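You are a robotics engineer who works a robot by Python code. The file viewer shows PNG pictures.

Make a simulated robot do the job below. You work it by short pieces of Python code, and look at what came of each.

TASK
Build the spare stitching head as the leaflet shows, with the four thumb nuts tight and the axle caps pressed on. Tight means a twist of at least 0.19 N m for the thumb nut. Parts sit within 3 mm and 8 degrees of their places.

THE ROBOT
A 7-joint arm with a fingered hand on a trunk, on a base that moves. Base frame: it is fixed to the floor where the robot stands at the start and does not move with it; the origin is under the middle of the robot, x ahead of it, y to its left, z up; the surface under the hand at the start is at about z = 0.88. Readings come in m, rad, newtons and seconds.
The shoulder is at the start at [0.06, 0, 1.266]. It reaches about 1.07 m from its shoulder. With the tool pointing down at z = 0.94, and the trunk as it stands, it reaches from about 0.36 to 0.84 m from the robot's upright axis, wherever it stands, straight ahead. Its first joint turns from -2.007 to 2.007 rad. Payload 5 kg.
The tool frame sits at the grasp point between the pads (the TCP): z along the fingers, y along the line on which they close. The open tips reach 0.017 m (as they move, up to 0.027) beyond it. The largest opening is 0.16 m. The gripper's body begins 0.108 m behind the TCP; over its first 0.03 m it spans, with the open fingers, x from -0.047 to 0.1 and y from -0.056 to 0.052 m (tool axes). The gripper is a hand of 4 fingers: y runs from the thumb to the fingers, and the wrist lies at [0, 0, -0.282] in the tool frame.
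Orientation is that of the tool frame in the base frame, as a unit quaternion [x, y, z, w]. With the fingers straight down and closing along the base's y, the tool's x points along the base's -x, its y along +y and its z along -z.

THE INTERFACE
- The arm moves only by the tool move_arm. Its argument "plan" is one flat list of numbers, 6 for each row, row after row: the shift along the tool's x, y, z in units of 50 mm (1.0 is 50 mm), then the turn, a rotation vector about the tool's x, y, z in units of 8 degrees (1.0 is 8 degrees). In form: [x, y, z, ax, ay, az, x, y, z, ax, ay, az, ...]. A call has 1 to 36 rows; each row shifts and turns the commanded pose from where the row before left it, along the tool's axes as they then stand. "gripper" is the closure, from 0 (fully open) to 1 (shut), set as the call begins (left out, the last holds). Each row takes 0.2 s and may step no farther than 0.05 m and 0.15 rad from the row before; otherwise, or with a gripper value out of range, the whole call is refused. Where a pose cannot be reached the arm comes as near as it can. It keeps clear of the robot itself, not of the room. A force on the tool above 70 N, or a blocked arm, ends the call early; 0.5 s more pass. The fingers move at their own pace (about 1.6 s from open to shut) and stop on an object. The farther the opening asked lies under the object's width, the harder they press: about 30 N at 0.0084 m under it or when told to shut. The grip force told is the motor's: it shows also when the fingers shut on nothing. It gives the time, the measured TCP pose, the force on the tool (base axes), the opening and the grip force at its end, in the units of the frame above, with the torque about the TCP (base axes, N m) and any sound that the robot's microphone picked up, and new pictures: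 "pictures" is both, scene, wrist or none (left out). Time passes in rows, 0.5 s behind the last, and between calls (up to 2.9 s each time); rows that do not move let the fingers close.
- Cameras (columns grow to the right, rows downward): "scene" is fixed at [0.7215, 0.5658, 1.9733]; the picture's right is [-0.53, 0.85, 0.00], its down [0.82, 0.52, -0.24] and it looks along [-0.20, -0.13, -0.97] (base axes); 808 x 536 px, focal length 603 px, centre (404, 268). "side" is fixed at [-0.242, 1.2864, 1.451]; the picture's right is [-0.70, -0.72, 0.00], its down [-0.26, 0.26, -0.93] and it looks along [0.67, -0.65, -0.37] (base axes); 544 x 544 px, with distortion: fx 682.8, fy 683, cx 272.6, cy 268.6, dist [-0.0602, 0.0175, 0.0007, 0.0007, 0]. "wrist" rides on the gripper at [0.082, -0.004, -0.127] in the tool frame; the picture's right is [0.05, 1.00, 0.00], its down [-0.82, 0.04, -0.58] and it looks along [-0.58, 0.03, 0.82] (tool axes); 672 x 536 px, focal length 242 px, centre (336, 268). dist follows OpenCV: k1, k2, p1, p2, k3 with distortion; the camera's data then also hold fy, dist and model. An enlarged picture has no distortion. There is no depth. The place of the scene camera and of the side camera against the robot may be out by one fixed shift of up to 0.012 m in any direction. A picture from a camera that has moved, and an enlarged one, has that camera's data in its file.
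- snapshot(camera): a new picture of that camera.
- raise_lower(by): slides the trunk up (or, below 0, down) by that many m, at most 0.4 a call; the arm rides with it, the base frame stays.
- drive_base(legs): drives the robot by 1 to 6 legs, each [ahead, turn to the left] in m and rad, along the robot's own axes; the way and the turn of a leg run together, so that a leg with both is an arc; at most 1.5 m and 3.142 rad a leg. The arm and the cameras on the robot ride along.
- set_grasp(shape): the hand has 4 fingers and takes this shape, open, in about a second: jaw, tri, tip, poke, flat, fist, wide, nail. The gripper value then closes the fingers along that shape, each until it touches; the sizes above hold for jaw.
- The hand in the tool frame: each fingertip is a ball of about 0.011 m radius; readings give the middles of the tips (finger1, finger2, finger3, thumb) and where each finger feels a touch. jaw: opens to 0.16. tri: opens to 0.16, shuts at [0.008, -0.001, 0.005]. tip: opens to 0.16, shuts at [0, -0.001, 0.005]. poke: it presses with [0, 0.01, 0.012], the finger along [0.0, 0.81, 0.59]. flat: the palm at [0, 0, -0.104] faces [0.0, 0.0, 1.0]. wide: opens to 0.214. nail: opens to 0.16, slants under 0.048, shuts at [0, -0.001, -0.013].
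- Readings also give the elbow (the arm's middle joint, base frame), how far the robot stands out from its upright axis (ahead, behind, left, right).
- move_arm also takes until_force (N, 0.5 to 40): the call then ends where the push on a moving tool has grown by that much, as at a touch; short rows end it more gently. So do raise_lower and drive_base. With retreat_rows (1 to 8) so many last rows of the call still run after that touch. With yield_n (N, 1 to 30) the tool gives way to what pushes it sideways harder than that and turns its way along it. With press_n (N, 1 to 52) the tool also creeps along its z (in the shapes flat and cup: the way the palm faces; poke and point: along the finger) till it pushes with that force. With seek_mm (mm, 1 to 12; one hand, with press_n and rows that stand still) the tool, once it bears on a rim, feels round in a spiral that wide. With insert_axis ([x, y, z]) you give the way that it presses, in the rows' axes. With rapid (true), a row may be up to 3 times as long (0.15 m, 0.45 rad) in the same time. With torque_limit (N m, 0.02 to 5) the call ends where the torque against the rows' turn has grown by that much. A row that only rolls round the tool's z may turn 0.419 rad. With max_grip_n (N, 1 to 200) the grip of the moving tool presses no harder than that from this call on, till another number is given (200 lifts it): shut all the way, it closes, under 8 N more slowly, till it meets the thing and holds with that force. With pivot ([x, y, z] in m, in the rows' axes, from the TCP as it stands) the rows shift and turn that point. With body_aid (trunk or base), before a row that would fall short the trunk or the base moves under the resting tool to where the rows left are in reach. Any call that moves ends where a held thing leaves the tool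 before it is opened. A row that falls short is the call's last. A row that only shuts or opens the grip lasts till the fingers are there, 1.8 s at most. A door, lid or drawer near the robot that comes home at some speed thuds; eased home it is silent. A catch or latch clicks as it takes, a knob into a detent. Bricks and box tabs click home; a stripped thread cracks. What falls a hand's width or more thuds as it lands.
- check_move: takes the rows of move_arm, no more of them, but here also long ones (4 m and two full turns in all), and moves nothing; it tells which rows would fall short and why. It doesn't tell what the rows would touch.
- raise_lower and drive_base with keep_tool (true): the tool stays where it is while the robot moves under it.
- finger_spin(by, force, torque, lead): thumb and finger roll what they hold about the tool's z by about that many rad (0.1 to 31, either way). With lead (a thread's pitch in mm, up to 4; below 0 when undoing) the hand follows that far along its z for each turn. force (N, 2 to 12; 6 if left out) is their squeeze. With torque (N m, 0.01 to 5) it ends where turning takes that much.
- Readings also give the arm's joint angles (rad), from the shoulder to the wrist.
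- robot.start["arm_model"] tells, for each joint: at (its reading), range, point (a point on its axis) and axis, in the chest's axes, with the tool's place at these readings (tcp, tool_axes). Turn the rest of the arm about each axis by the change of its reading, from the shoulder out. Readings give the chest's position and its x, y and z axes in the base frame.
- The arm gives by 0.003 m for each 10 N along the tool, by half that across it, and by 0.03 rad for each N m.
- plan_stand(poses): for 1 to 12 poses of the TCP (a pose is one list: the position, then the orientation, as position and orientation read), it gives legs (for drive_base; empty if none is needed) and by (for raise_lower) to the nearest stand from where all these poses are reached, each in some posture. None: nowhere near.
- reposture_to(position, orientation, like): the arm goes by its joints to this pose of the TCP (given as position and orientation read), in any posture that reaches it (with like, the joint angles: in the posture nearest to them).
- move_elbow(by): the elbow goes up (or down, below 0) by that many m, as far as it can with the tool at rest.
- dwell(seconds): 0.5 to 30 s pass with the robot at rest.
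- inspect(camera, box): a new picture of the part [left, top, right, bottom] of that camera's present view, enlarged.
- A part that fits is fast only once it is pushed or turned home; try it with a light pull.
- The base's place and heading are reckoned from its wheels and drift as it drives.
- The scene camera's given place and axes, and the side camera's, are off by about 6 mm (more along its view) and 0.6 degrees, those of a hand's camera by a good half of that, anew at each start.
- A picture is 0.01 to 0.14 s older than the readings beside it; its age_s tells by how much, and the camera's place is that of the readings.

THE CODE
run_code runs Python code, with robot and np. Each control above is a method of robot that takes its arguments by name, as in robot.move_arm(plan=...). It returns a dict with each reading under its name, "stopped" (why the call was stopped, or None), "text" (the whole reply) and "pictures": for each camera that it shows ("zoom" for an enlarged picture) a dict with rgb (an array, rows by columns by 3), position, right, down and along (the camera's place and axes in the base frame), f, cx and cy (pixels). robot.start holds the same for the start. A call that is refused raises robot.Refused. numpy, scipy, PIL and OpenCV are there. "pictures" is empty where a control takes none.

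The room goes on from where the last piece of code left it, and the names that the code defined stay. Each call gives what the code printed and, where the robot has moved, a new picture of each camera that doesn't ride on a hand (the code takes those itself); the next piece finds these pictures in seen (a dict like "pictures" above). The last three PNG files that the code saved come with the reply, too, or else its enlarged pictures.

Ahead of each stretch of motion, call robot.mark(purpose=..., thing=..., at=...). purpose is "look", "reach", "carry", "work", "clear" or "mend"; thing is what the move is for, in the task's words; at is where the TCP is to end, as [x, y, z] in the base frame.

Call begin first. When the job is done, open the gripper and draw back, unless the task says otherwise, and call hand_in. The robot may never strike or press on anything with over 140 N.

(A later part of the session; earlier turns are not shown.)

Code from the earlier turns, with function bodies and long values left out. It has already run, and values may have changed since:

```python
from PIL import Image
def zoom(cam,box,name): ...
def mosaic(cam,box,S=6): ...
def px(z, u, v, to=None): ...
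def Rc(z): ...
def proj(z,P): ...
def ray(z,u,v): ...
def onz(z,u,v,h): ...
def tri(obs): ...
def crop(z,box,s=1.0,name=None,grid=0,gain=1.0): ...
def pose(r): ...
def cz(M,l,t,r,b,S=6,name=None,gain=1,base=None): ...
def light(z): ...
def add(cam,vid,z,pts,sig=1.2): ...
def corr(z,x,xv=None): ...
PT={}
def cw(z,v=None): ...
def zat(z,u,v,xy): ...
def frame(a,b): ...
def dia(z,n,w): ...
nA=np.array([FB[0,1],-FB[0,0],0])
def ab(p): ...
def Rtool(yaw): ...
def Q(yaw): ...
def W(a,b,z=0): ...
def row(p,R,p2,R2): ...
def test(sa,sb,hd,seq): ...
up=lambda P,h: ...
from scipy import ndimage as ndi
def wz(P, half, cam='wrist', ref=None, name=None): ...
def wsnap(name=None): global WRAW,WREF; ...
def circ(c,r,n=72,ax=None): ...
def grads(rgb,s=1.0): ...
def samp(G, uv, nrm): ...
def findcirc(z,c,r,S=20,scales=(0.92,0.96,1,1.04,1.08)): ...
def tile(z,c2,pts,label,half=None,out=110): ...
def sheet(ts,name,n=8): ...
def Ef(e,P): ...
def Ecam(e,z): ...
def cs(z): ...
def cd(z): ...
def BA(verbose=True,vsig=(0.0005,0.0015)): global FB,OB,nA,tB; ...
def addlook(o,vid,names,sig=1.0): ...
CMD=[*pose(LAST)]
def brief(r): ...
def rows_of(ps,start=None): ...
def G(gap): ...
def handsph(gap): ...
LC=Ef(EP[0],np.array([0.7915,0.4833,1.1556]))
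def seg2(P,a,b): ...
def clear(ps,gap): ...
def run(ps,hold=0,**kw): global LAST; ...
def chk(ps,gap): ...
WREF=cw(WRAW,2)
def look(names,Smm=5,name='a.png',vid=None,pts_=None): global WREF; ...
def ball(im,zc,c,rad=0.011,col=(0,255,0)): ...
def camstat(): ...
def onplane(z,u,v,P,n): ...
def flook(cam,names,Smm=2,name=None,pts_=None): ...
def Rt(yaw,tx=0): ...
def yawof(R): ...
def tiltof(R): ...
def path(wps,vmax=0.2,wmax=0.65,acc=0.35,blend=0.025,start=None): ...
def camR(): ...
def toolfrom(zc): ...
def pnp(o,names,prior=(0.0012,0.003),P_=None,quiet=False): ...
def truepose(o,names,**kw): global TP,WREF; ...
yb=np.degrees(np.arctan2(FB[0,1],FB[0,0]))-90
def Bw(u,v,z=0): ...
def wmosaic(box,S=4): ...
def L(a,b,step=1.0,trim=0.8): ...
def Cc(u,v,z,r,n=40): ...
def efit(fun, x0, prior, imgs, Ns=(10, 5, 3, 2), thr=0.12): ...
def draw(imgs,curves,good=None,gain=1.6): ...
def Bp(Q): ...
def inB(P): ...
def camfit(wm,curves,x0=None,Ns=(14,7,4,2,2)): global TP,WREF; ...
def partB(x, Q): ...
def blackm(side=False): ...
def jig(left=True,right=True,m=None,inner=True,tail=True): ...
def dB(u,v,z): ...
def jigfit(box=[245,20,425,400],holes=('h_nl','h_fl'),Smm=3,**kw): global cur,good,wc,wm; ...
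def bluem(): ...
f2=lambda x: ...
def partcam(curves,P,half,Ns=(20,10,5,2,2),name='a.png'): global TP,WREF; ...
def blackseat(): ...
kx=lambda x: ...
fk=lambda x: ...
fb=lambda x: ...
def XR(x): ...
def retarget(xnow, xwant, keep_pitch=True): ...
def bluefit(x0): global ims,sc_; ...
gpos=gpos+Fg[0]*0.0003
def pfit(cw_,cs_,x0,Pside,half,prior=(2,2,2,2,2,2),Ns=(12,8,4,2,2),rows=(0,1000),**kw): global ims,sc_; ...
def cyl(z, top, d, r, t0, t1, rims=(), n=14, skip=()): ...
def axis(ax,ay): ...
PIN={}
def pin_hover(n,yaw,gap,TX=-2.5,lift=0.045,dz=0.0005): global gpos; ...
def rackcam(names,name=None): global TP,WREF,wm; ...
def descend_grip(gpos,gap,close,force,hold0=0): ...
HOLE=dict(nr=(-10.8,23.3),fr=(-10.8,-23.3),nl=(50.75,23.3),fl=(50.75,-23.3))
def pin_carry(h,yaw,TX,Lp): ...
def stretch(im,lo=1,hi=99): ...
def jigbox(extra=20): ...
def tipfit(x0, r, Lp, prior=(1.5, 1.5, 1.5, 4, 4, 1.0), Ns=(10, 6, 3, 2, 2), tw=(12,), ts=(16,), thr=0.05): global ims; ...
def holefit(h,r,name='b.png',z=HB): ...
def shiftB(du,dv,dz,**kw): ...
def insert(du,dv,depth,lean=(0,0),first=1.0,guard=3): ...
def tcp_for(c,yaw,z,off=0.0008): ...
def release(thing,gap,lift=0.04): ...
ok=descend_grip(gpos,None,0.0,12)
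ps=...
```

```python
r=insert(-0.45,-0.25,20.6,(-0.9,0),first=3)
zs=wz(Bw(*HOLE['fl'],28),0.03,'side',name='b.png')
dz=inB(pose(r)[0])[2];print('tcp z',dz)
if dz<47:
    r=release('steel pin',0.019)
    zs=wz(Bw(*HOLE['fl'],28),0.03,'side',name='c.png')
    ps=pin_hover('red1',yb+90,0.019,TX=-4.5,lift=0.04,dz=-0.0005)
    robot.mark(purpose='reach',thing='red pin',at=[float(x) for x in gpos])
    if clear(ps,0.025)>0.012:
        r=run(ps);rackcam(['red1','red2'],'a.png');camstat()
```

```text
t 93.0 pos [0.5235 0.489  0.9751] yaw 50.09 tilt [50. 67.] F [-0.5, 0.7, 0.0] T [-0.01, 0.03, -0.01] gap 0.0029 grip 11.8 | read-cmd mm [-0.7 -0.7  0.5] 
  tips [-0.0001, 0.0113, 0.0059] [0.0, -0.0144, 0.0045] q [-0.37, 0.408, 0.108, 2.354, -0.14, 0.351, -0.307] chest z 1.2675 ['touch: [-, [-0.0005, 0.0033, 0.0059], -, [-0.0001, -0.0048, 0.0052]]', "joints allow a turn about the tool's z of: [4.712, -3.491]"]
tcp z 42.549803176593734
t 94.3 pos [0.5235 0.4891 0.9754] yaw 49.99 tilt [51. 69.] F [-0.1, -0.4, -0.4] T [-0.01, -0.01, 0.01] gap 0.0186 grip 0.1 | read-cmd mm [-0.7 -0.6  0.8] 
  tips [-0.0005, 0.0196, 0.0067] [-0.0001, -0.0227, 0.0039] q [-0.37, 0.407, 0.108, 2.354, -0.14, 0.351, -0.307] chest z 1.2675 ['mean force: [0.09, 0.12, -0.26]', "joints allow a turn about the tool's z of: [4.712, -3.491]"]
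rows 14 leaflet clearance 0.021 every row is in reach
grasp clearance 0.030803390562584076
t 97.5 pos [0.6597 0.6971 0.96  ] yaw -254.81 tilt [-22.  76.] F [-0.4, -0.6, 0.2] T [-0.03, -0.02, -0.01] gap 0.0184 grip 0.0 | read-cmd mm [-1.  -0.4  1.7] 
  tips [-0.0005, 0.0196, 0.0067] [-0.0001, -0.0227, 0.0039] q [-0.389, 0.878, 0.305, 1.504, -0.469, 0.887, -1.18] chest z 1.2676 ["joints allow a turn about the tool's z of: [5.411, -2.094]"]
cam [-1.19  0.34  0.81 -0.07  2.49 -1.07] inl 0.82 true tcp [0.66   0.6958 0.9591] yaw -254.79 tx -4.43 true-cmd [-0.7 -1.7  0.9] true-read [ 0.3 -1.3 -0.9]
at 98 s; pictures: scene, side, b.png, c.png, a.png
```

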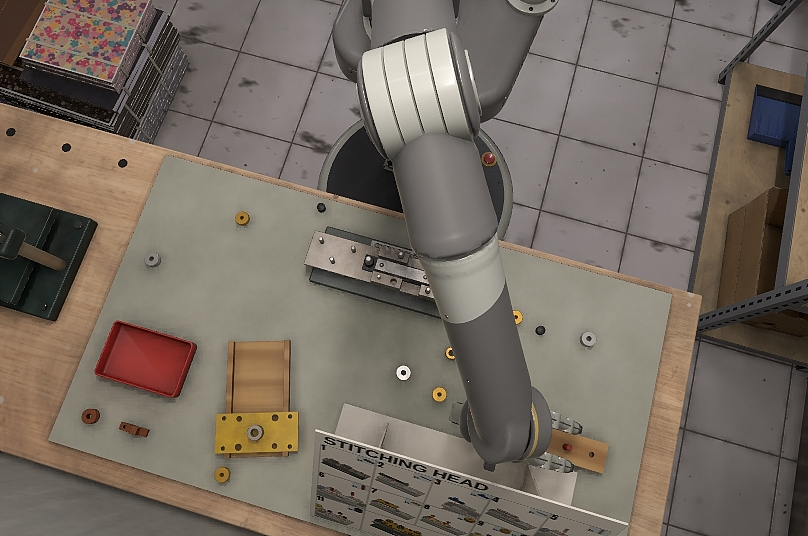

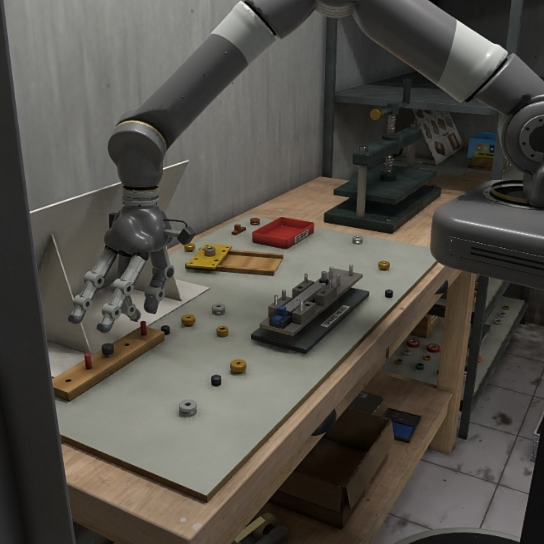

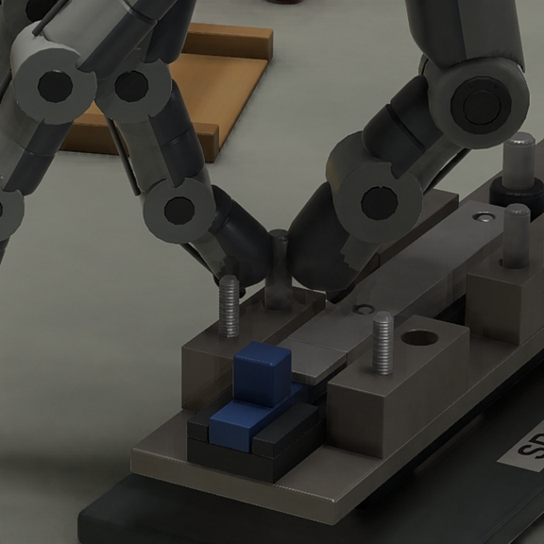

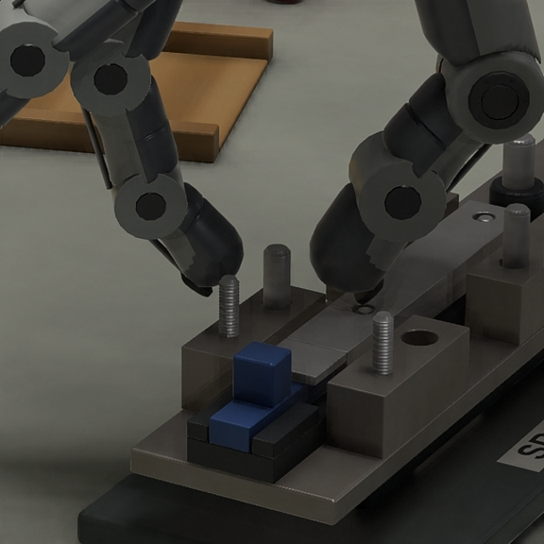

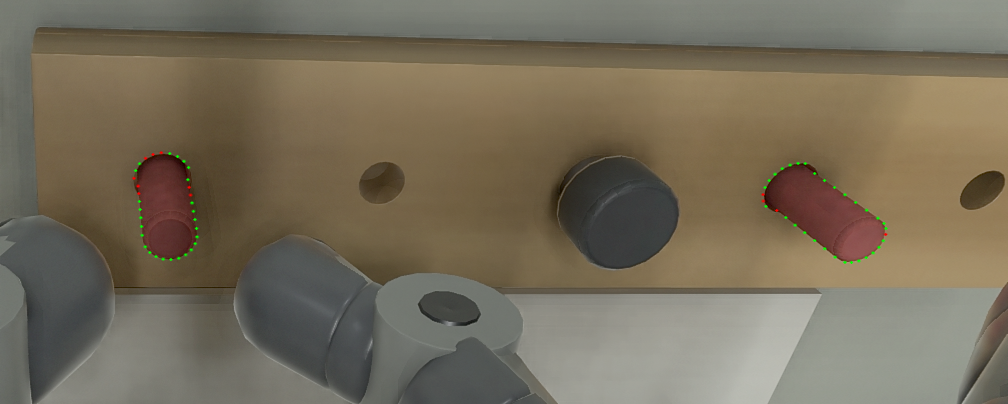

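```python
ok=descend_grip(gpos,None,0.002,12)
if ok:
    ps,hov=pin_carry('fr',50,-5,36.5)
    robot.mark(purpose='carry',thing='red pin',at=[float(x) for x in Bw(*HOLE['fr'],41)])
    if clear(ps,0.01)>0.012:
        r=run(ps)
        wsnap();jigfit(box=jigbox(),holes=('h_nl',),tail=False)
        t=inB(TP[0]+TP[1]@[0.0005,-0.0006,0])
        xp=tipfit([t[0],t[1],t[2]-36,0,0],4.97,36.4,prior=(1.5,1.5,1.5,4,4,0.5));ho=holefit(HOLE['fr'],5.8)
```

```text
t 99.2 pos [0.6611 0.6992 0.932 ] yaw -254.70 tilt [-20.  74.] F [0.5, -0.2, -0.4] T [-0.01, -0.01, 0.01] gap 0.0184 grip 0.0 | read-cmd mm [ 0.4  1.7 -0.3] 
  tips [-0.0005, 0.0196, 0.0067] [-0.0001, -0.0227, 0.0039] q [-0.398, 0.927, 0.297, 1.492, -0.471, 0.843, -1.159] chest z 1.2676 ["joints allow a turn about the tool's z of: [5.411, -2.094]"]
t 100.5 pos [0.661  0.6993 0.932 ] yaw -254.58 tilt [-20.  76.] F [0.0, -0.1, 0.1] T [-0.02, 0.05, 0.01] gap 0.0081 grip 12.1 | read-cmd mm [ 0.3  1.8 -0.3] 
  tips [0.0004, 0.0116, 0.0062] [-0.0003, -0.0163, 0.0028] q [-0.398, 0.927, 0.297, 1.492, -0.471, 0.843, -1.159] chest z 1.2676 ['mean force: [-0.08, 0.0, 0.12]', 'touch: [-, [0.0007, 0.0034, 0.0057], -, [0.0003, -0.0058, 0.0037]]', "joints allow a turn about the tool's z of: [5.411, -2.094]"]
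rows 17 leaflet clearance 0.023 every row is in reach
t 104.3 pos [0.541  0.4317 0.9942] yaw 50.46 tilt [48. 68.] F [-0.6, 0.7, -0.3] T [0.01, -0.01, -0.02] gap 0.0081 grip 11.9 | read-cmd mm [0.7 1.1 0.1] 
  tips [0.0004, 0.0116, 0.0062] [-0.0003, -0.0163, 0.0028] q [-0.188, 0.335, 0.131, 2.395, -0.112, 0.394, -0.522] chest z 1.2676 ['touch: [-, [0.0006, 0.0041, 0.0049], -, [0.0016, -0.0061, 0.0039]]', "joints allow a turn about the tool's z of: [5.411, -3.316]"]
h_nl [-16.6   1.8] s1.54 k1.03 | 
cam [ 0.53 -0.38  0.37  1.39 -1.67 -6.13] sd [0.25 0.28 0.16 1.69 1.29 0.78] inl 364/680
true tcp B [-10.02 -24.43  61.05] yaw 50.25 tx -4.97 pitch 0.32 true-read [-0.3 -0.6 -0.6] true-cmd [ 0.4  0.5 -0.5]
PIN [ -9.61 -23.51  26.85  -0.32  -0.71  36.14] [0.11 0.1  0.21 0.32 0.26 0.26] inl 0.87
hole off view 0 [-0.45 -0.33] inl 0.65
hole off view 1 [-0.57  0.47] inl 0.75
at 104 s; pictures: scene, side, a.png, b.png
```

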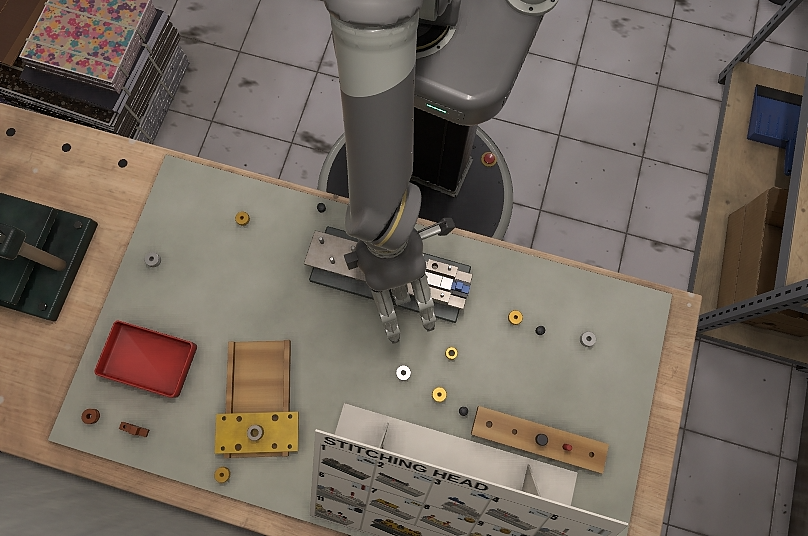

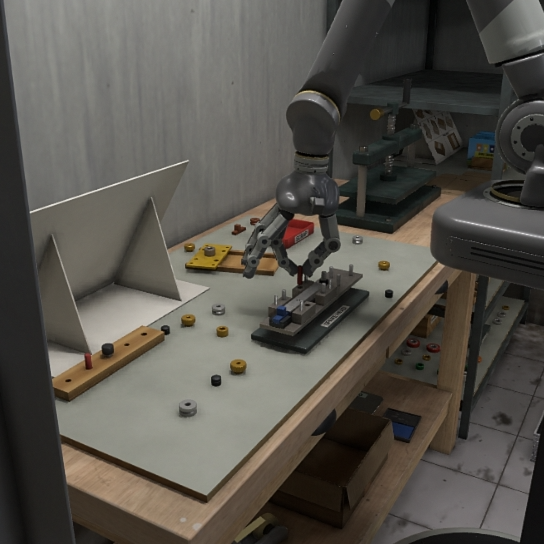

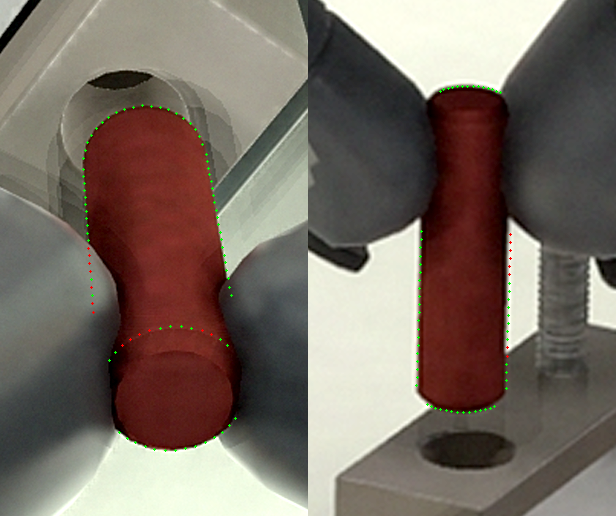

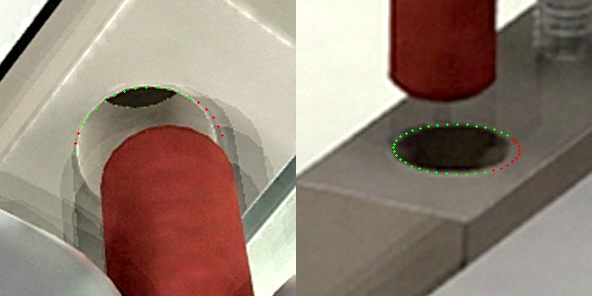

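```python
def pin_seat(hn,r0,Lp,holes,rh):
    global xp,ho
    h=np.array(HOLE[hn])+ho[0]*0.8;off=h-xp[:2]
    if np.linalg.norm(off)>0.8:
        CMD[0]=TP[0].copy()
        run(path([shiftB(off[0],off[1],21.8-xp[2])],vmax=0.012),until_force=2)
        wsnap();jigfit(box=jigbox(),holes=holes,tail=False)
        xp=tipfit([h[0],h[1],21.8,xp[3],xp[4]],r0,Lp,prior=(1.5,1.5,1.0,2,2,0.3));ho=holefit(HOLE[hn],rh)
        h=np.array(HOLE[hn])+ho[0]*0.8;off=h-xp[:2]
    print('offset',off)
    if np.linalg.norm(off)>0.9: return False
    r=insert(off[0],off[1],inB(TP[0])[2]-41.8,xp[3:5],first=max(0.8,xp[2]-21.3))
    wz(Bw(*HOLE[hn],28),0.03,'side',name='c.png')
    return inB(pose(r)[0])[2]<47
ok=pin_seat('fr',4.97,36.2,('h_nl',),5.8);print(ok)
```

```text
t 105.4 pos [0.5415 0.4308 0.9903] yaw 50.09 tilt [55. 69.] F [0.1, 0.0, -0.1] T [-0.02, -0.03, -0.04] gap 0.0081 grip 11.9 | read-cmd mm [0.3 1.2 1.8] 
  tips [0.0004, 0.0116, 0.0062] [-0.0003, -0.0163, 0.0028] q [-0.188, 0.349, 0.126, 2.4, -0.105, 0.365, -0.511] chest z 1.2676 ['touch: [-, [0.0007, 0.0044, 0.0052], -, [0.0013, -0.0051, 0.0038]]', "joints allow a turn about the tool's z of: [5.061, -3.316]"]
h_nl [-2.8 -2.4] s1.51 k1.04 | 
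cam [-0.65 -0.54  1.28  0.99 -1.87 -3.76] sd [0.24 0.26 0.15 1.62 1.25 0.78] inl 380/680
true tcp B [-11.13 -24.14  55.15] yaw 49.93 tx -5.32 pitch 0.16 true-read [-0.8 -0.9 -2.6] true-cmd [-0.4  0.3 -0.9]
PIN [-10.66 -23.46  20.94  -0.25  -1.1   36.16] [0.1  0.09 0.19 0.29 0.24 0.21] inl 0.86
hole off view 0 [-0.58 -0.16] inl 0.75
hole off view 1 [-0.57 -0.54] inl 0.47
offset [-0.6049  0.0327]
t 107.1 pos [0.5422 0.4323 0.9763] yaw 50.09 tilt [55. 69.] F [0.0, -0.3, -0.1] T [0.03, 0.02, -0.03] gap 0.0074 grip 11.7 | read-cmd mm [1.2 3.  1.9] 
  tips [0.0004, 0.0116, 0.0062] [-0.0003, -0.0163, 0.0028] q [-0.195, 0.387, 0.119, 2.398, -0.101, 0.323, -0.496] chest z 1.2676 ['touch: [-, [0.0013, 0.0035, 0.0049], -, [0.0015, -0.0054, 0.0037]]', "joints allow a turn about the tool's z of: [4.887, -3.316]"]
True
at 107 s; pictures: scene, side, a.png, b.png, c.png
```

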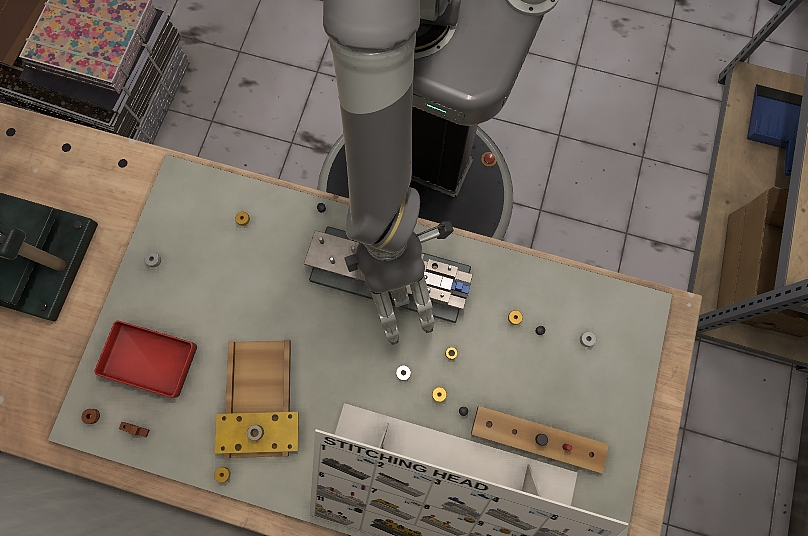

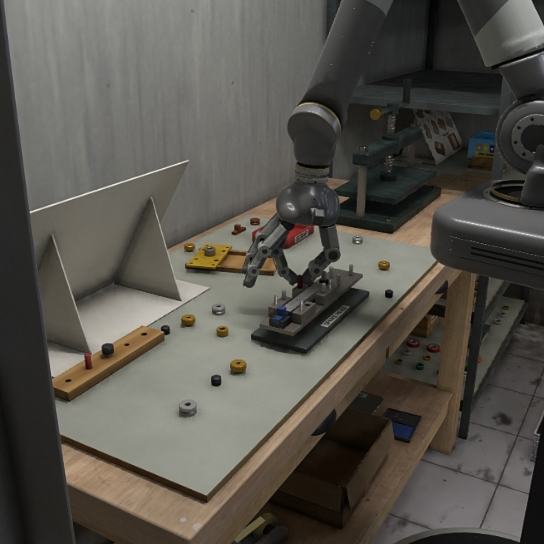

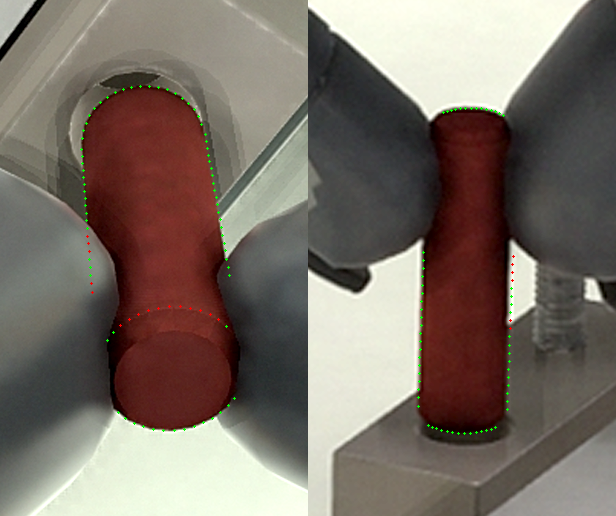

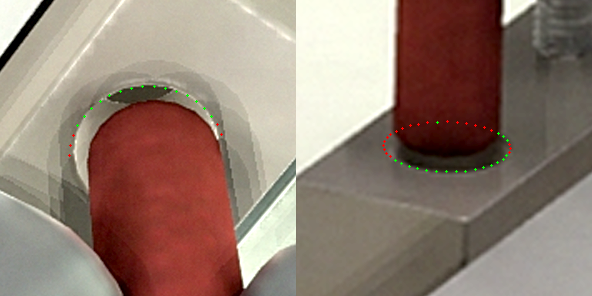

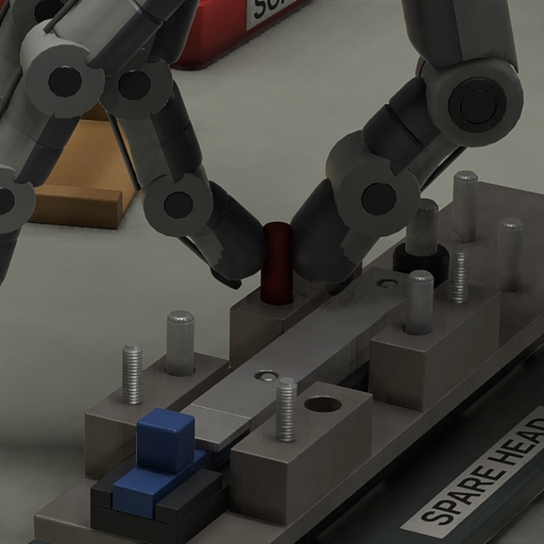

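```python
r=release('red pin',0.019)
zs=wz(Bw(*HOLE['fr'],28),0.03,'side',name='c.png')
ps=pin_hover('red2',80,0.019,TX=-4.5,lift=0.04,dz=-0.0005)
robot.mark(purpose='reach',thing='red pin',at=[float(x) for x in gpos])
if clear(ps,0.025)>0.012:
    r=run(ps);rackcam(['red2'],'a.png');camstat()
    zs=wz(gpos+[0,0,0.005],0.03,'side',name='b.png')
```

```text
t 108.6 pos [0.5424 0.4323 0.9763] yaw 50.09 tilt [55. 69.] F [-1.0, 0.2, 0.6] T [0.01, 0.01, 0.0] gap 0.0200 grip 0.1 | read-cmd mm [1.4 3.  1.9] 
  tips [-0.0004, 0.0202, 0.0051] [0.0002, -0.0211, 0.004] q [-0.194, 0.387, 0.119, 2.398, -0.101, 0.323, -0.496] chest z 1.2676 ['mean force: [-0.03, -0.03, 0.04]', "joints allow a turn about the tool's z of: [4.887, -3.316]"]
rows 15 leaflet clearance 0.030 every row is in reach
grasp clearance 0.0385534274540095
t 112.0 pos [0.625  0.8287 0.9602] yaw 80.25 tilt [12. 75.] F [-0.1, -0.6, 0.4] T [0.0, 0.01, 0.02] gap 0.0200 grip 0.0 | read-cmd mm [-0.9  0.9  1.9] 
  tips [-0.0004, 0.0202, 0.0051] [0.0002, -0.0211, 0.004] q [-0.677, 1.016, 0.188, 1.187, -0.436, 1.031, -0.668] chest z 1.2673 ["joints allow a turn about the tool's z of: [4.538, -2.618]"]
cam [-0.26  1.11 -0.23  0.5   0.3   0.11] inl 0.87 true tcp [0.6259 0.8282 0.9615] yaw 80.23 tx -4.36 true-cmd [0.  0.3 3.2] true-read [ 0.9 -0.5  1.3]
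at 112 s; pictures: scene, side, c.png, a.png, b.png
```

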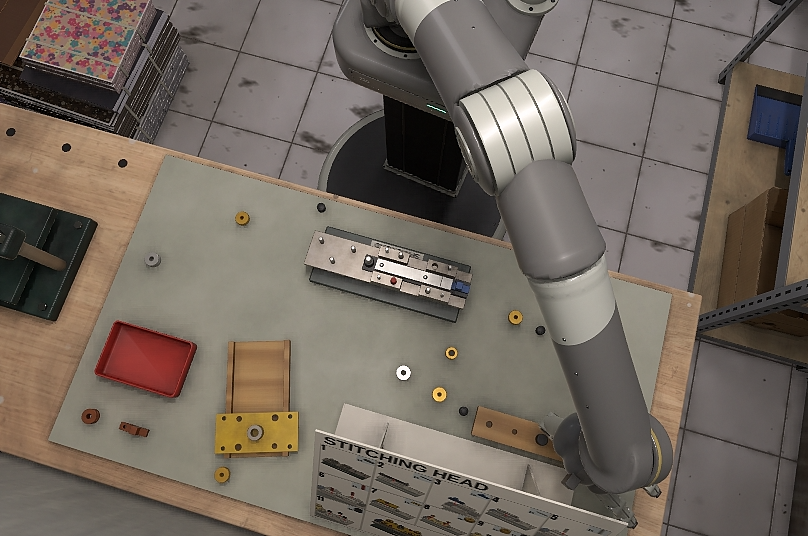

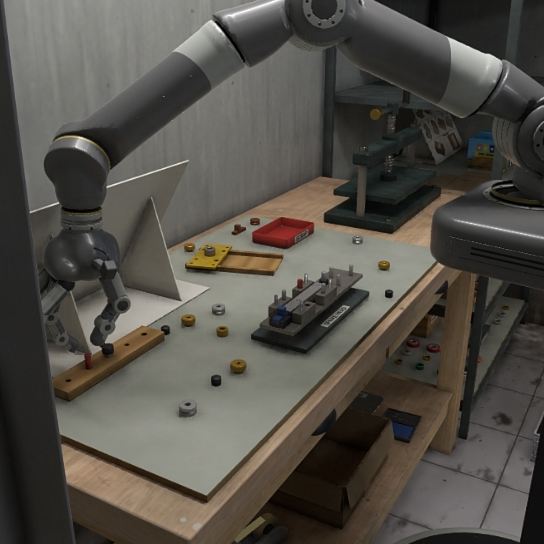

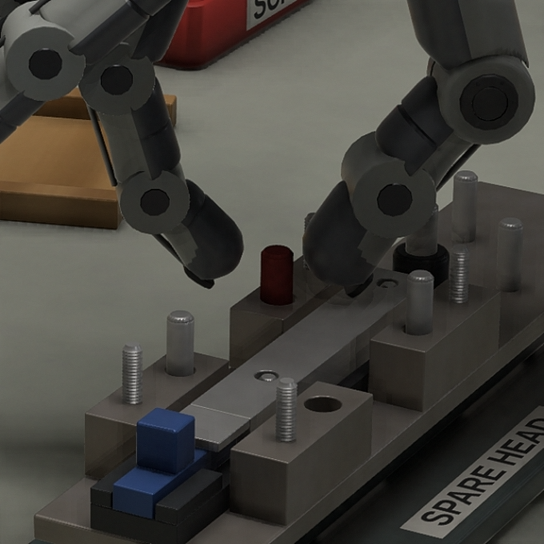

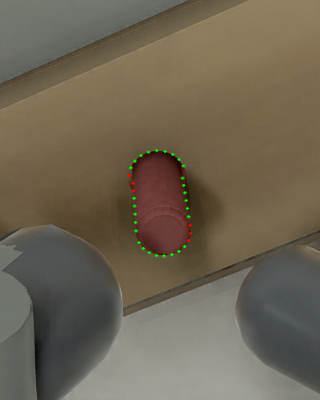

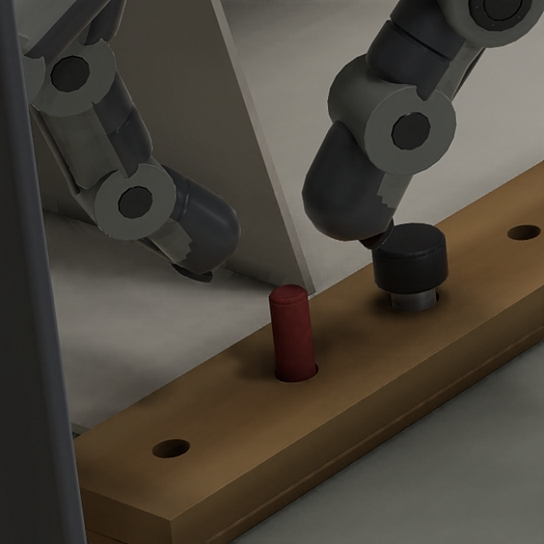

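```python
def fixz(P,z):
    global TP
    d=np.asarray(P)-WREF['position'];d=d/d[2];TP=(TP[0]+d*(z-TP[0][2]),TP[1]);print('tcp',TP[0])
fixz(Bp(PIN['red2'][:3])-[0,0,0.01],0.9598)
ok=descend_grip(gpos,None,0.002,12)
if ok:
    ps,hov=pin_carry('nl',50,-5,36.0)
    robot.mark(purpose='carry',thing='red pin',at=[float(x) for x in Bw(*HOLE['nl'],41)])
    if clear(ps,0.01)>0.012:
        r=run(ps)
        wsnap();jigfit(box=jigbox(),holes=('ring','N3'),tail=False)
        t=inB(TP[0]+TP[1]@[0.0005,-0.0012,0])
        xp=tipfit([t[0],t[1],t[2]-35,0,0],4.97,36.2,prior=(1.5,1.5,1.5,4,4,0.3));ho=holefit(HOLE['nl'],5.8)
```

```text
tcp [0.6267 0.8281 0.9598]
t 113.6 pos [0.6233 0.8288 0.9331] yaw 80.25 tilt [13. 77.] F [0.7, -0.1, 0.0] T [-0.02, 0.02, -0.01] gap 0.0200 grip 0.0 | read-cmd mm [-2.6  1.   0.8] 
  tips [-0.0004, 0.0202, 0.0051] [0.0002, -0.0211, 0.004] q [-0.679, 1.056, 0.187, 1.189, -0.429, 0.983, -0.649] chest z 1.2673 ["joints allow a turn about the tool's z of: [4.538, -2.618]"]
t 115.1 pos [0.6234 0.8288 0.9331] yaw 80.25 tilt [13. 77.] F [-0.5, 0.0, -0.4] T [0.01, 0.02, 0.0] gap 0.0076 grip 12.0 | read-cmd mm [-2.5  1.   0.8] 
  tips [0.0003, 0.0127, 0.0061] [-0.0003, -0.0154, 0.0041] q [-0.679, 1.056, 0.187, 1.189, -0.429, 0.983, -0.649] chest z 1.2673 ['mean force: [0.02, 0.19, 0.11]', 'touch: [-, [0.0008, 0.0045, 0.0042], -, [-0.0003, -0.0051, 0.004]]', "joints allow a turn about the tool's z of: [4.538, -2.618]"]
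rows 17 leaflet clearance 0.033 every row is in reach
t 119.0 pos [0.4791 0.478  0.9934] yaw 50.20 tilt [52. 66.] F [-0.5, -0.1, 0.1] T [0.01, -0.04, -0.02] gap 0.0076 grip 11.9 | read-cmd mm [-0.1  0.2 -0.2] 
  tips [0.0003, 0.0128, 0.0047] [-0.0003, -0.0154, 0.0041] q [-0.412, 0.288, 0.112, 2.478, -0.117, 0.34, -0.276] chest z 1.2673 ['touch: [-, [0.0011, 0.0053, 0.0049], -, [-0.0007, -0.0049, 0.0038]]', "joints allow a turn about the tool's z of: [4.887, -3.665]"]
ring [-2.8  3.4] s1.20 k0.92 | N3 [-4.   9.8] s1.08 k0.89 | 
cam [-0.58 -0.3   0.4  -2.46 -2.35  0.87] sd [0.31 0.38 0.18 1.67 1.49 1.06] inl 234/680
true tcp B [50.47 23.1  61.23] yaw 50.25 tx -4.93 pitch 0.42 true-read [-0.1 -1.   0.4] true-cmd [-0.2 -0.7  0.2]
PIN [50.94 22.63 24.68  0.43 -1.13 36.14] [0.1  0.1  0.18 0.26 0.29 0.2 ] inl 0.90
hole off view 0 [-0.36 -0.26] inl 0.80
hole off view 1 [-0.16 -0.22] inl 0.72
at 119 s; pictures: scene, side, a.png, b.png
```

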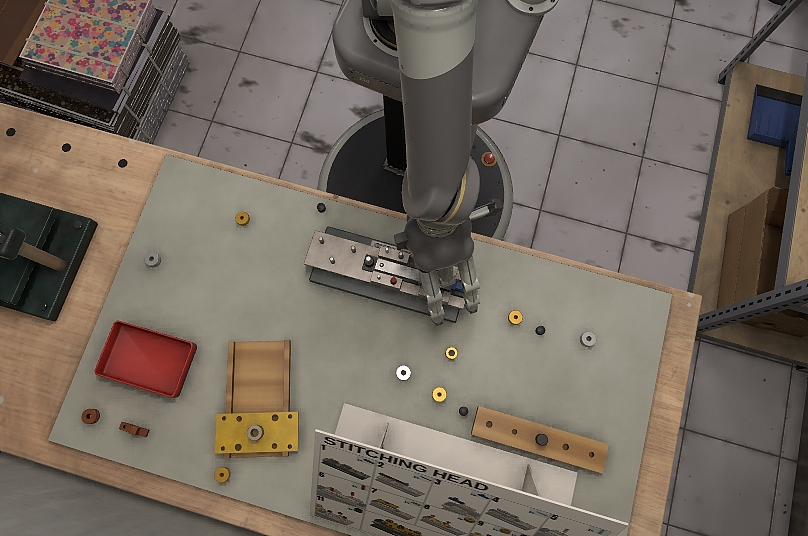

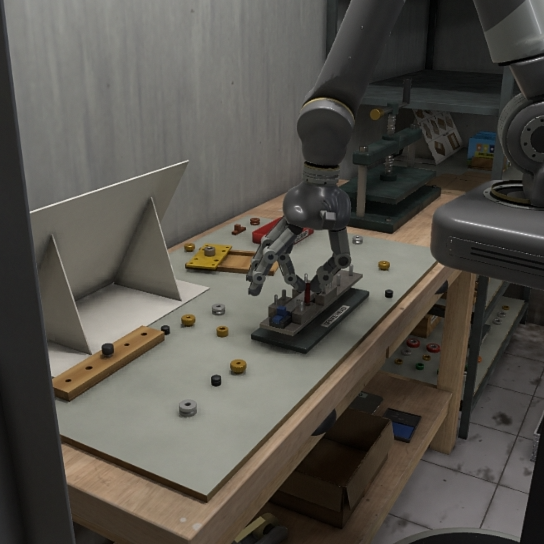

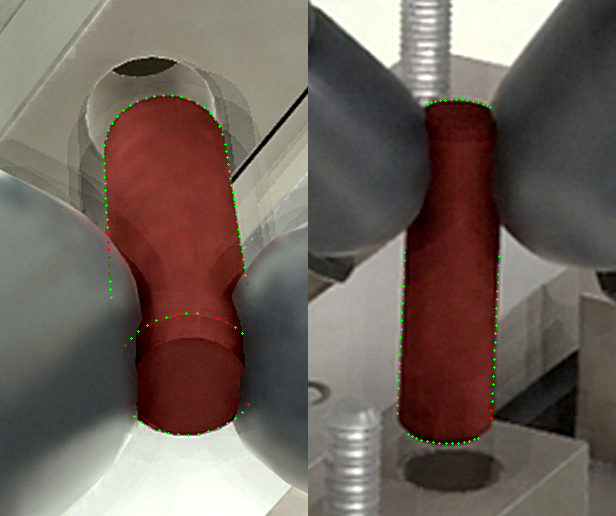

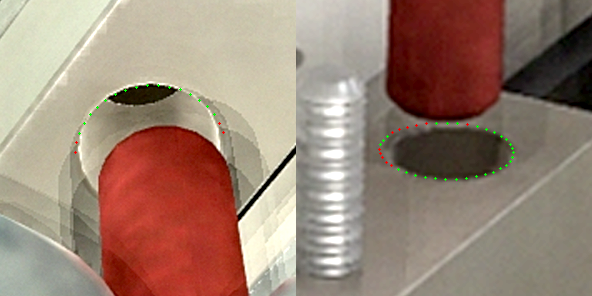

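```python
ok=pin_seat('nl',4.97,36.2,('ring','N3'),5.8);print(ok)
if ok:
    r=release('red pin',0.018)
    zs=wz(Bw(20,0,28),0.055,'side',name='b.png')
f=flook('scene',['y1','y2','y3','y4','y5','y6','y7','y8','boss','N1'],Smm=3)
```

```text
offset [-0.4717  0.4633]
t 121.2 pos [0.4777 0.4775 0.974 ] yaw 50.20 tilt [52. 66.] F [-0.7, 0.5, -0.3] T [0.02, -0.01, 0.06] gap 0.0076 grip 11.8 | read-cmd mm [-1.2  0.9 -0.4] 
  tips [0.0001, 0.0138, 0.0061] [-0.0001, -0.0142, 0.0026] q [-0.426, 0.349, 0.098, 2.478, -0.113, 0.269, -0.246] chest z 1.2673 ['touch: [-, [0.0016, 0.004, 0.0053], -, [0.0001, -0.0057, 0.0037]]', "joints allow a turn about the tool's z of: [4.712, -3.665]"]
True
t 122.5 pos [0.4778 0.4775 0.9742] yaw 50.20 tilt [52. 66.] F [0.1, -1.3, 0.1] T [0.0, -0.01, 0.01] gap 0.0186 grip 0.0 | read-cmd mm [-1.1  0.9 -0.2] 
  tips [0.0002, 0.019, 0.0055] [0.0, -0.0209, 0.0039] q [-0.426, 0.349, 0.098, 2.48, -0.113, 0.269, -0.246] chest z 1.2673 ['mean force: [-0.09, -0.17, -0.04]', "joints allow a turn about the tool's z of: [4.712, -3.665]"]
y1 [0.6 0.2] s1.45 k1.01 | y2 [0.4 0.4] s1.43 k0.99 | y3 [0.4 0.8] s1.43 k1.02 | y4 [0.6 0.6] s1.49 k1.02 | y5 [0.4 0.4] s1.48 k1.01 | y6 [0.2 0.6] s1.41 k1.01 | y7 [0.2 0.8] s1.46 k0.99 | y8 [0.4 0.8] s1.51 k1.02 | boss [0.2 1. ] s1.30 k1.01 | N1 [1.  0.8] s1.22 k1.03 |
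at 123 s; pictures: scene, side, c.png, b.png
```

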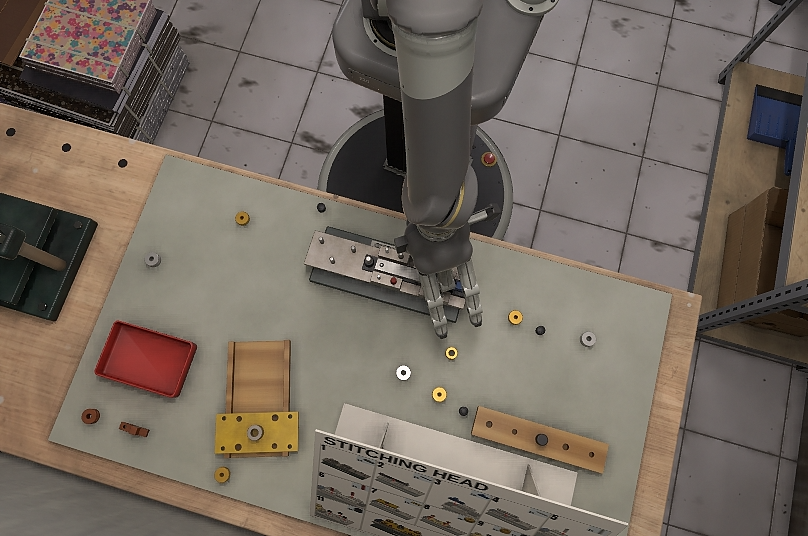

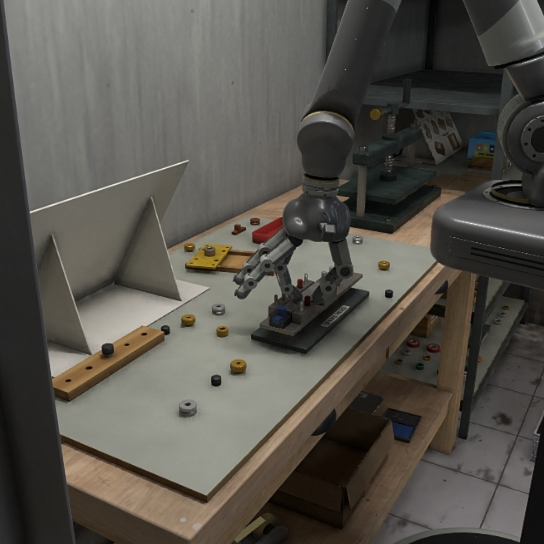

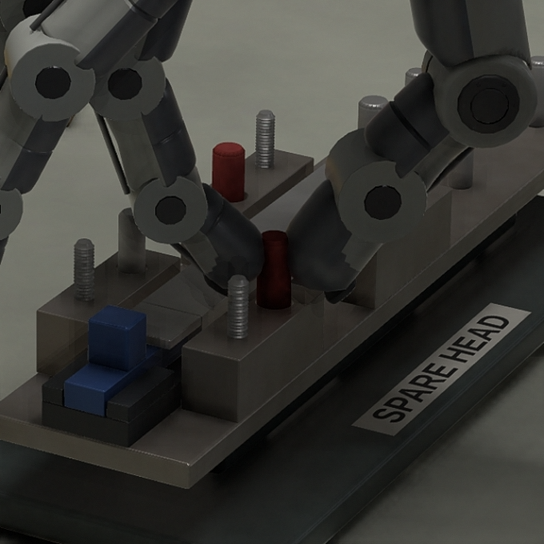

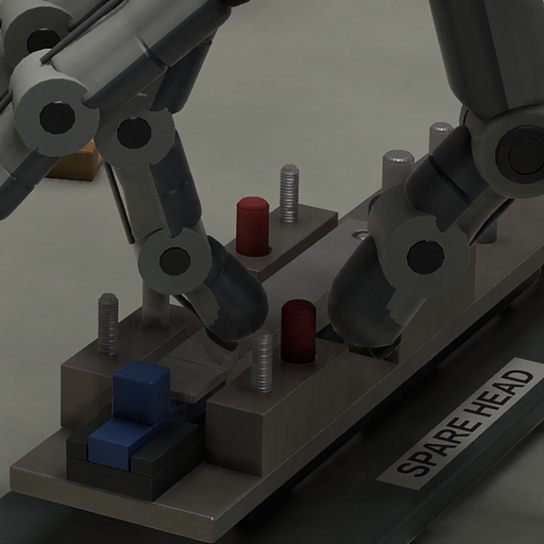

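```python
zk=robot.inspect(camera='scene',box=[120,446,320,536])['pictures']['zoom'];Image.fromarray(zk['rgb']).save('a.png');zkc=cs(zk)
g=zk['rgb'].astype(float);d=ndi.gaussian_filter(g[...,0]-g[...,2],1.5)
for u in(40,200,400,560):
    col=d[:,u];v=np.where(col>col.max()*0.55)[0].max();print(u,v,ab(onz(zkc,u,v,0.8775)))
zk2=robot.inspect(camera='side',box=[160,170,340,260])['pictures']['zoom'];Image.fromarray(zk2['rgb']).save('b.png');zkd=cd(zk2)
g=zk2['rgb'].astype(float);d=ndi.gaussian_filter(g[...,0]-g[...,2],1.5)
for u in(150,300,420):
    col=d[:,u];v=np.where(col>14)[0].min();print(u,v,ab(onz(zkd,u,v,0.8775)))
print(ab(PT['N1']),ab(PT['boss']),ab(LC))
```

```text
40 354 [ 1.1002 -0.0654  0.8775]
200 405 [1.1003 0.0079 0.8775]
400 317 [1.0433 0.0773 0.8775]
560 198 [0.978  0.127  0.8775]
150 314 [ 1.1038 -0.108   0.8775]
300 242 [ 1.1044 -0.3671  0.8775]
420 185 [ 1.1038 -0.6196  0.8775]
[1.0264 0.085  0.9068] [0.9443 0.1191 0.9234] [0.8959 0.2508 1.1556]
at 123 s; pictures: a.png, b.png
```

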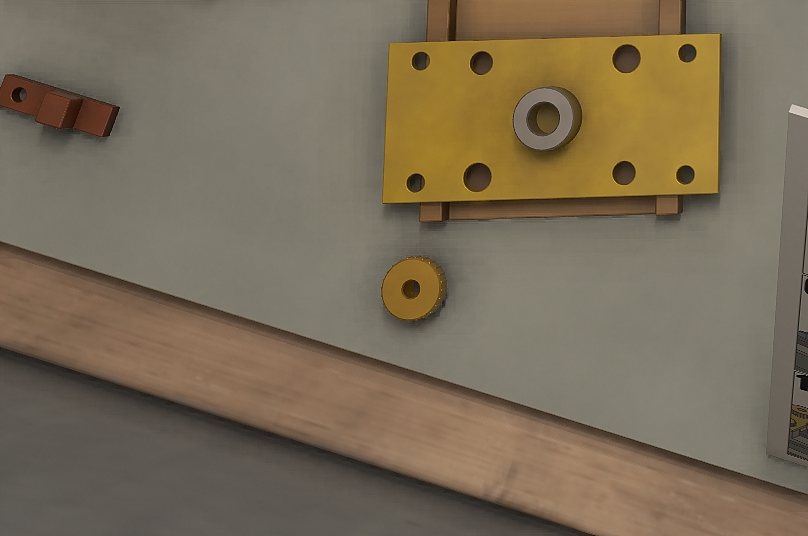

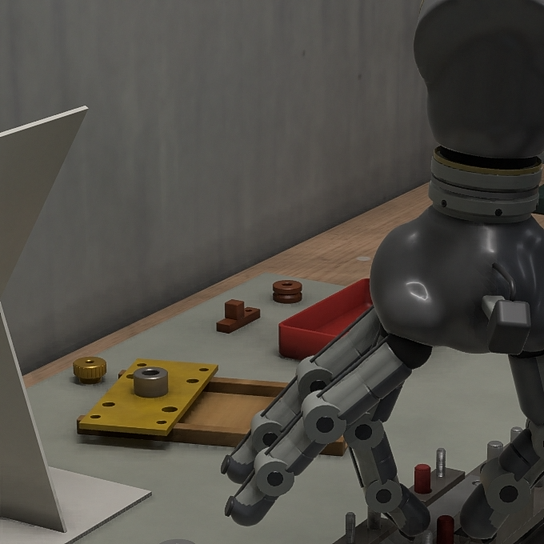

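```python
Fy=frame(PT['yc1']+PT['yc4'],PT['yc2']+PT['yc3']);Oy=np.mean([PT['y%d'%i] for i in range(1,9)],0);hy=np.degrees(np.arctan2(Fy[0,1],Fy[0,0]));print(Oy,hy)
yy=44.0
gpos=tcp_for(Oy,yy,Oy[2]+0.0202)
robot.mark(purpose='reach',thing='yellow plate',at=[float(x) for x in gpos])
hov=gpos+[0,0,0.026]
ps=path([(CMD[0]+[0,0,0.045],50,-5),(W(0.76,0.14,1.01),46,-1),(np.r_[hov[:2],0.985],yy,0),(hov,yy,0)],blend=0.015);chk(ps,0.036)
S=handsph(0.036);print('max a',max((((p+S[:,:3]@R.T)@nA)+S[:,3]).max() for p,R in ps))
if clear(ps,0.036)>0.012:
    # lift first with the pinch still narrow, widen it on the way
    r=run(ps[:3]);r=run(ps[3:],gripper=G(0.036)) if False else None
```

```text
[0.8802 0.3622 0.9077] 122.92323441042682
rows 16 leaflet clearance 0.024 every row is in reach
max a 1.079569352755835
t 123.6 pos [0.4968 0.4659 1.0181] yaw 49.73 tilt [49. 65.] F [-1.2, 0.0, -0.1] T [-0.02, -0.02, 0.0] gap 0.0196 grip 0.0 | read-cmd mm [-1.2  1.8 -0.2] 
  tips [0.0002, 0.019, 0.0055] [0.0, -0.0209, 0.0039] q [-0.335, 0.232, 0.129, 2.447, -0.119, 0.449, -0.38] chest z 1.2673 ["joints allow a turn about the tool's z of: [5.411, -3.491]"]
at 124 s; pictures: scene, side
```

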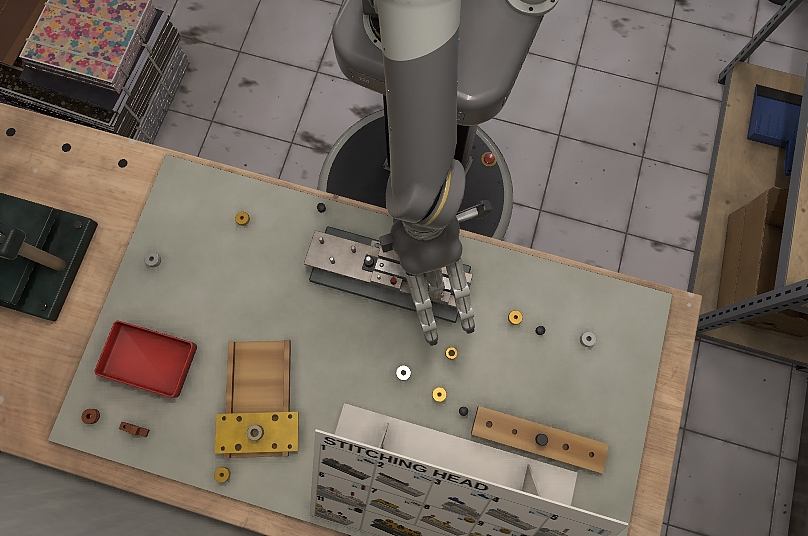

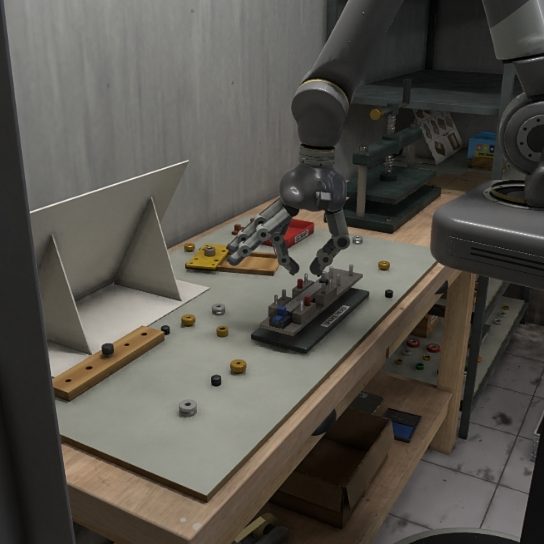

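```python
ps=path([(W(0.76,0.14,1.01),46,-1),(np.r_[hov[:2],0.985],yy,0),(hov,yy,0)],blend=0.015);chk(ps,0.036)
r=run(ps,gripper=G(0.036))
o=look(['y1','y2','y3','y4','y5','y6','y7','y8','boss','N1'],Smm=3);camstat()
truepose(o,['y3','y4','y7','y8'])
wsnap('b.png');
```

```text
rows 15 leaflet clearance 0.026 every row is in reach
t 127.0 pos [0.8819 0.3648 0.9535] yaw 44.10 tilt [-0.  4.] F [0.9, -0.3, -0.2] T [0.03, 0.0, 0.03] gap 0.0368 grip 0.0 | read-cmd mm [ 1.1  2.1 -0.4] 
  tips [0.0001, 0.0279, 0.0063] [-0.0003, -0.0302, 0.0043] q [-0.019, 1.005, -0.003, 1.213, -0.283, 1.08, -0.913] chest z 1.2677 ["joints allow a turn about the tool's z of: [4.887, -2.443]"]
y1 [1.8 4.8] s0.64 k0.96 | y2 [ 17.8 -20.6] s0.32 k0.90 | y3 [0.4 4.2] s1.00 k1.02 | y4 [-0.4  3.4] s1.08 k1.03 | y5 [1.8 4.4] s0.80 k1.00 | y6 [2.2 4.6] s0.87 k1.00 | y7 [2.8 3.6] s1.00 k0.99 | y8 [2.8 3.2] s1.05 k1.02 | boss [1.6 3.4] s0.82 k0.93 | N1 [3.4 1.4] s0.88 k0.89 | 
pnp [-0.04 -0.74  0.84 -0.15  0.99 -1.27] res [-0.   0.   0.6 -0.1 -0.5  0.3 -0.1 -0.2]
true tcp [0.8803 0.3632 0.9531] yaw 44.03 tx -0.16 pitch 0.23 true-read [-1.6 -1.6 -0.4] true-cmd [-0.5  0.5 -0.8]
at 127 s; pictures: scene, side, a.png, b.png
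```

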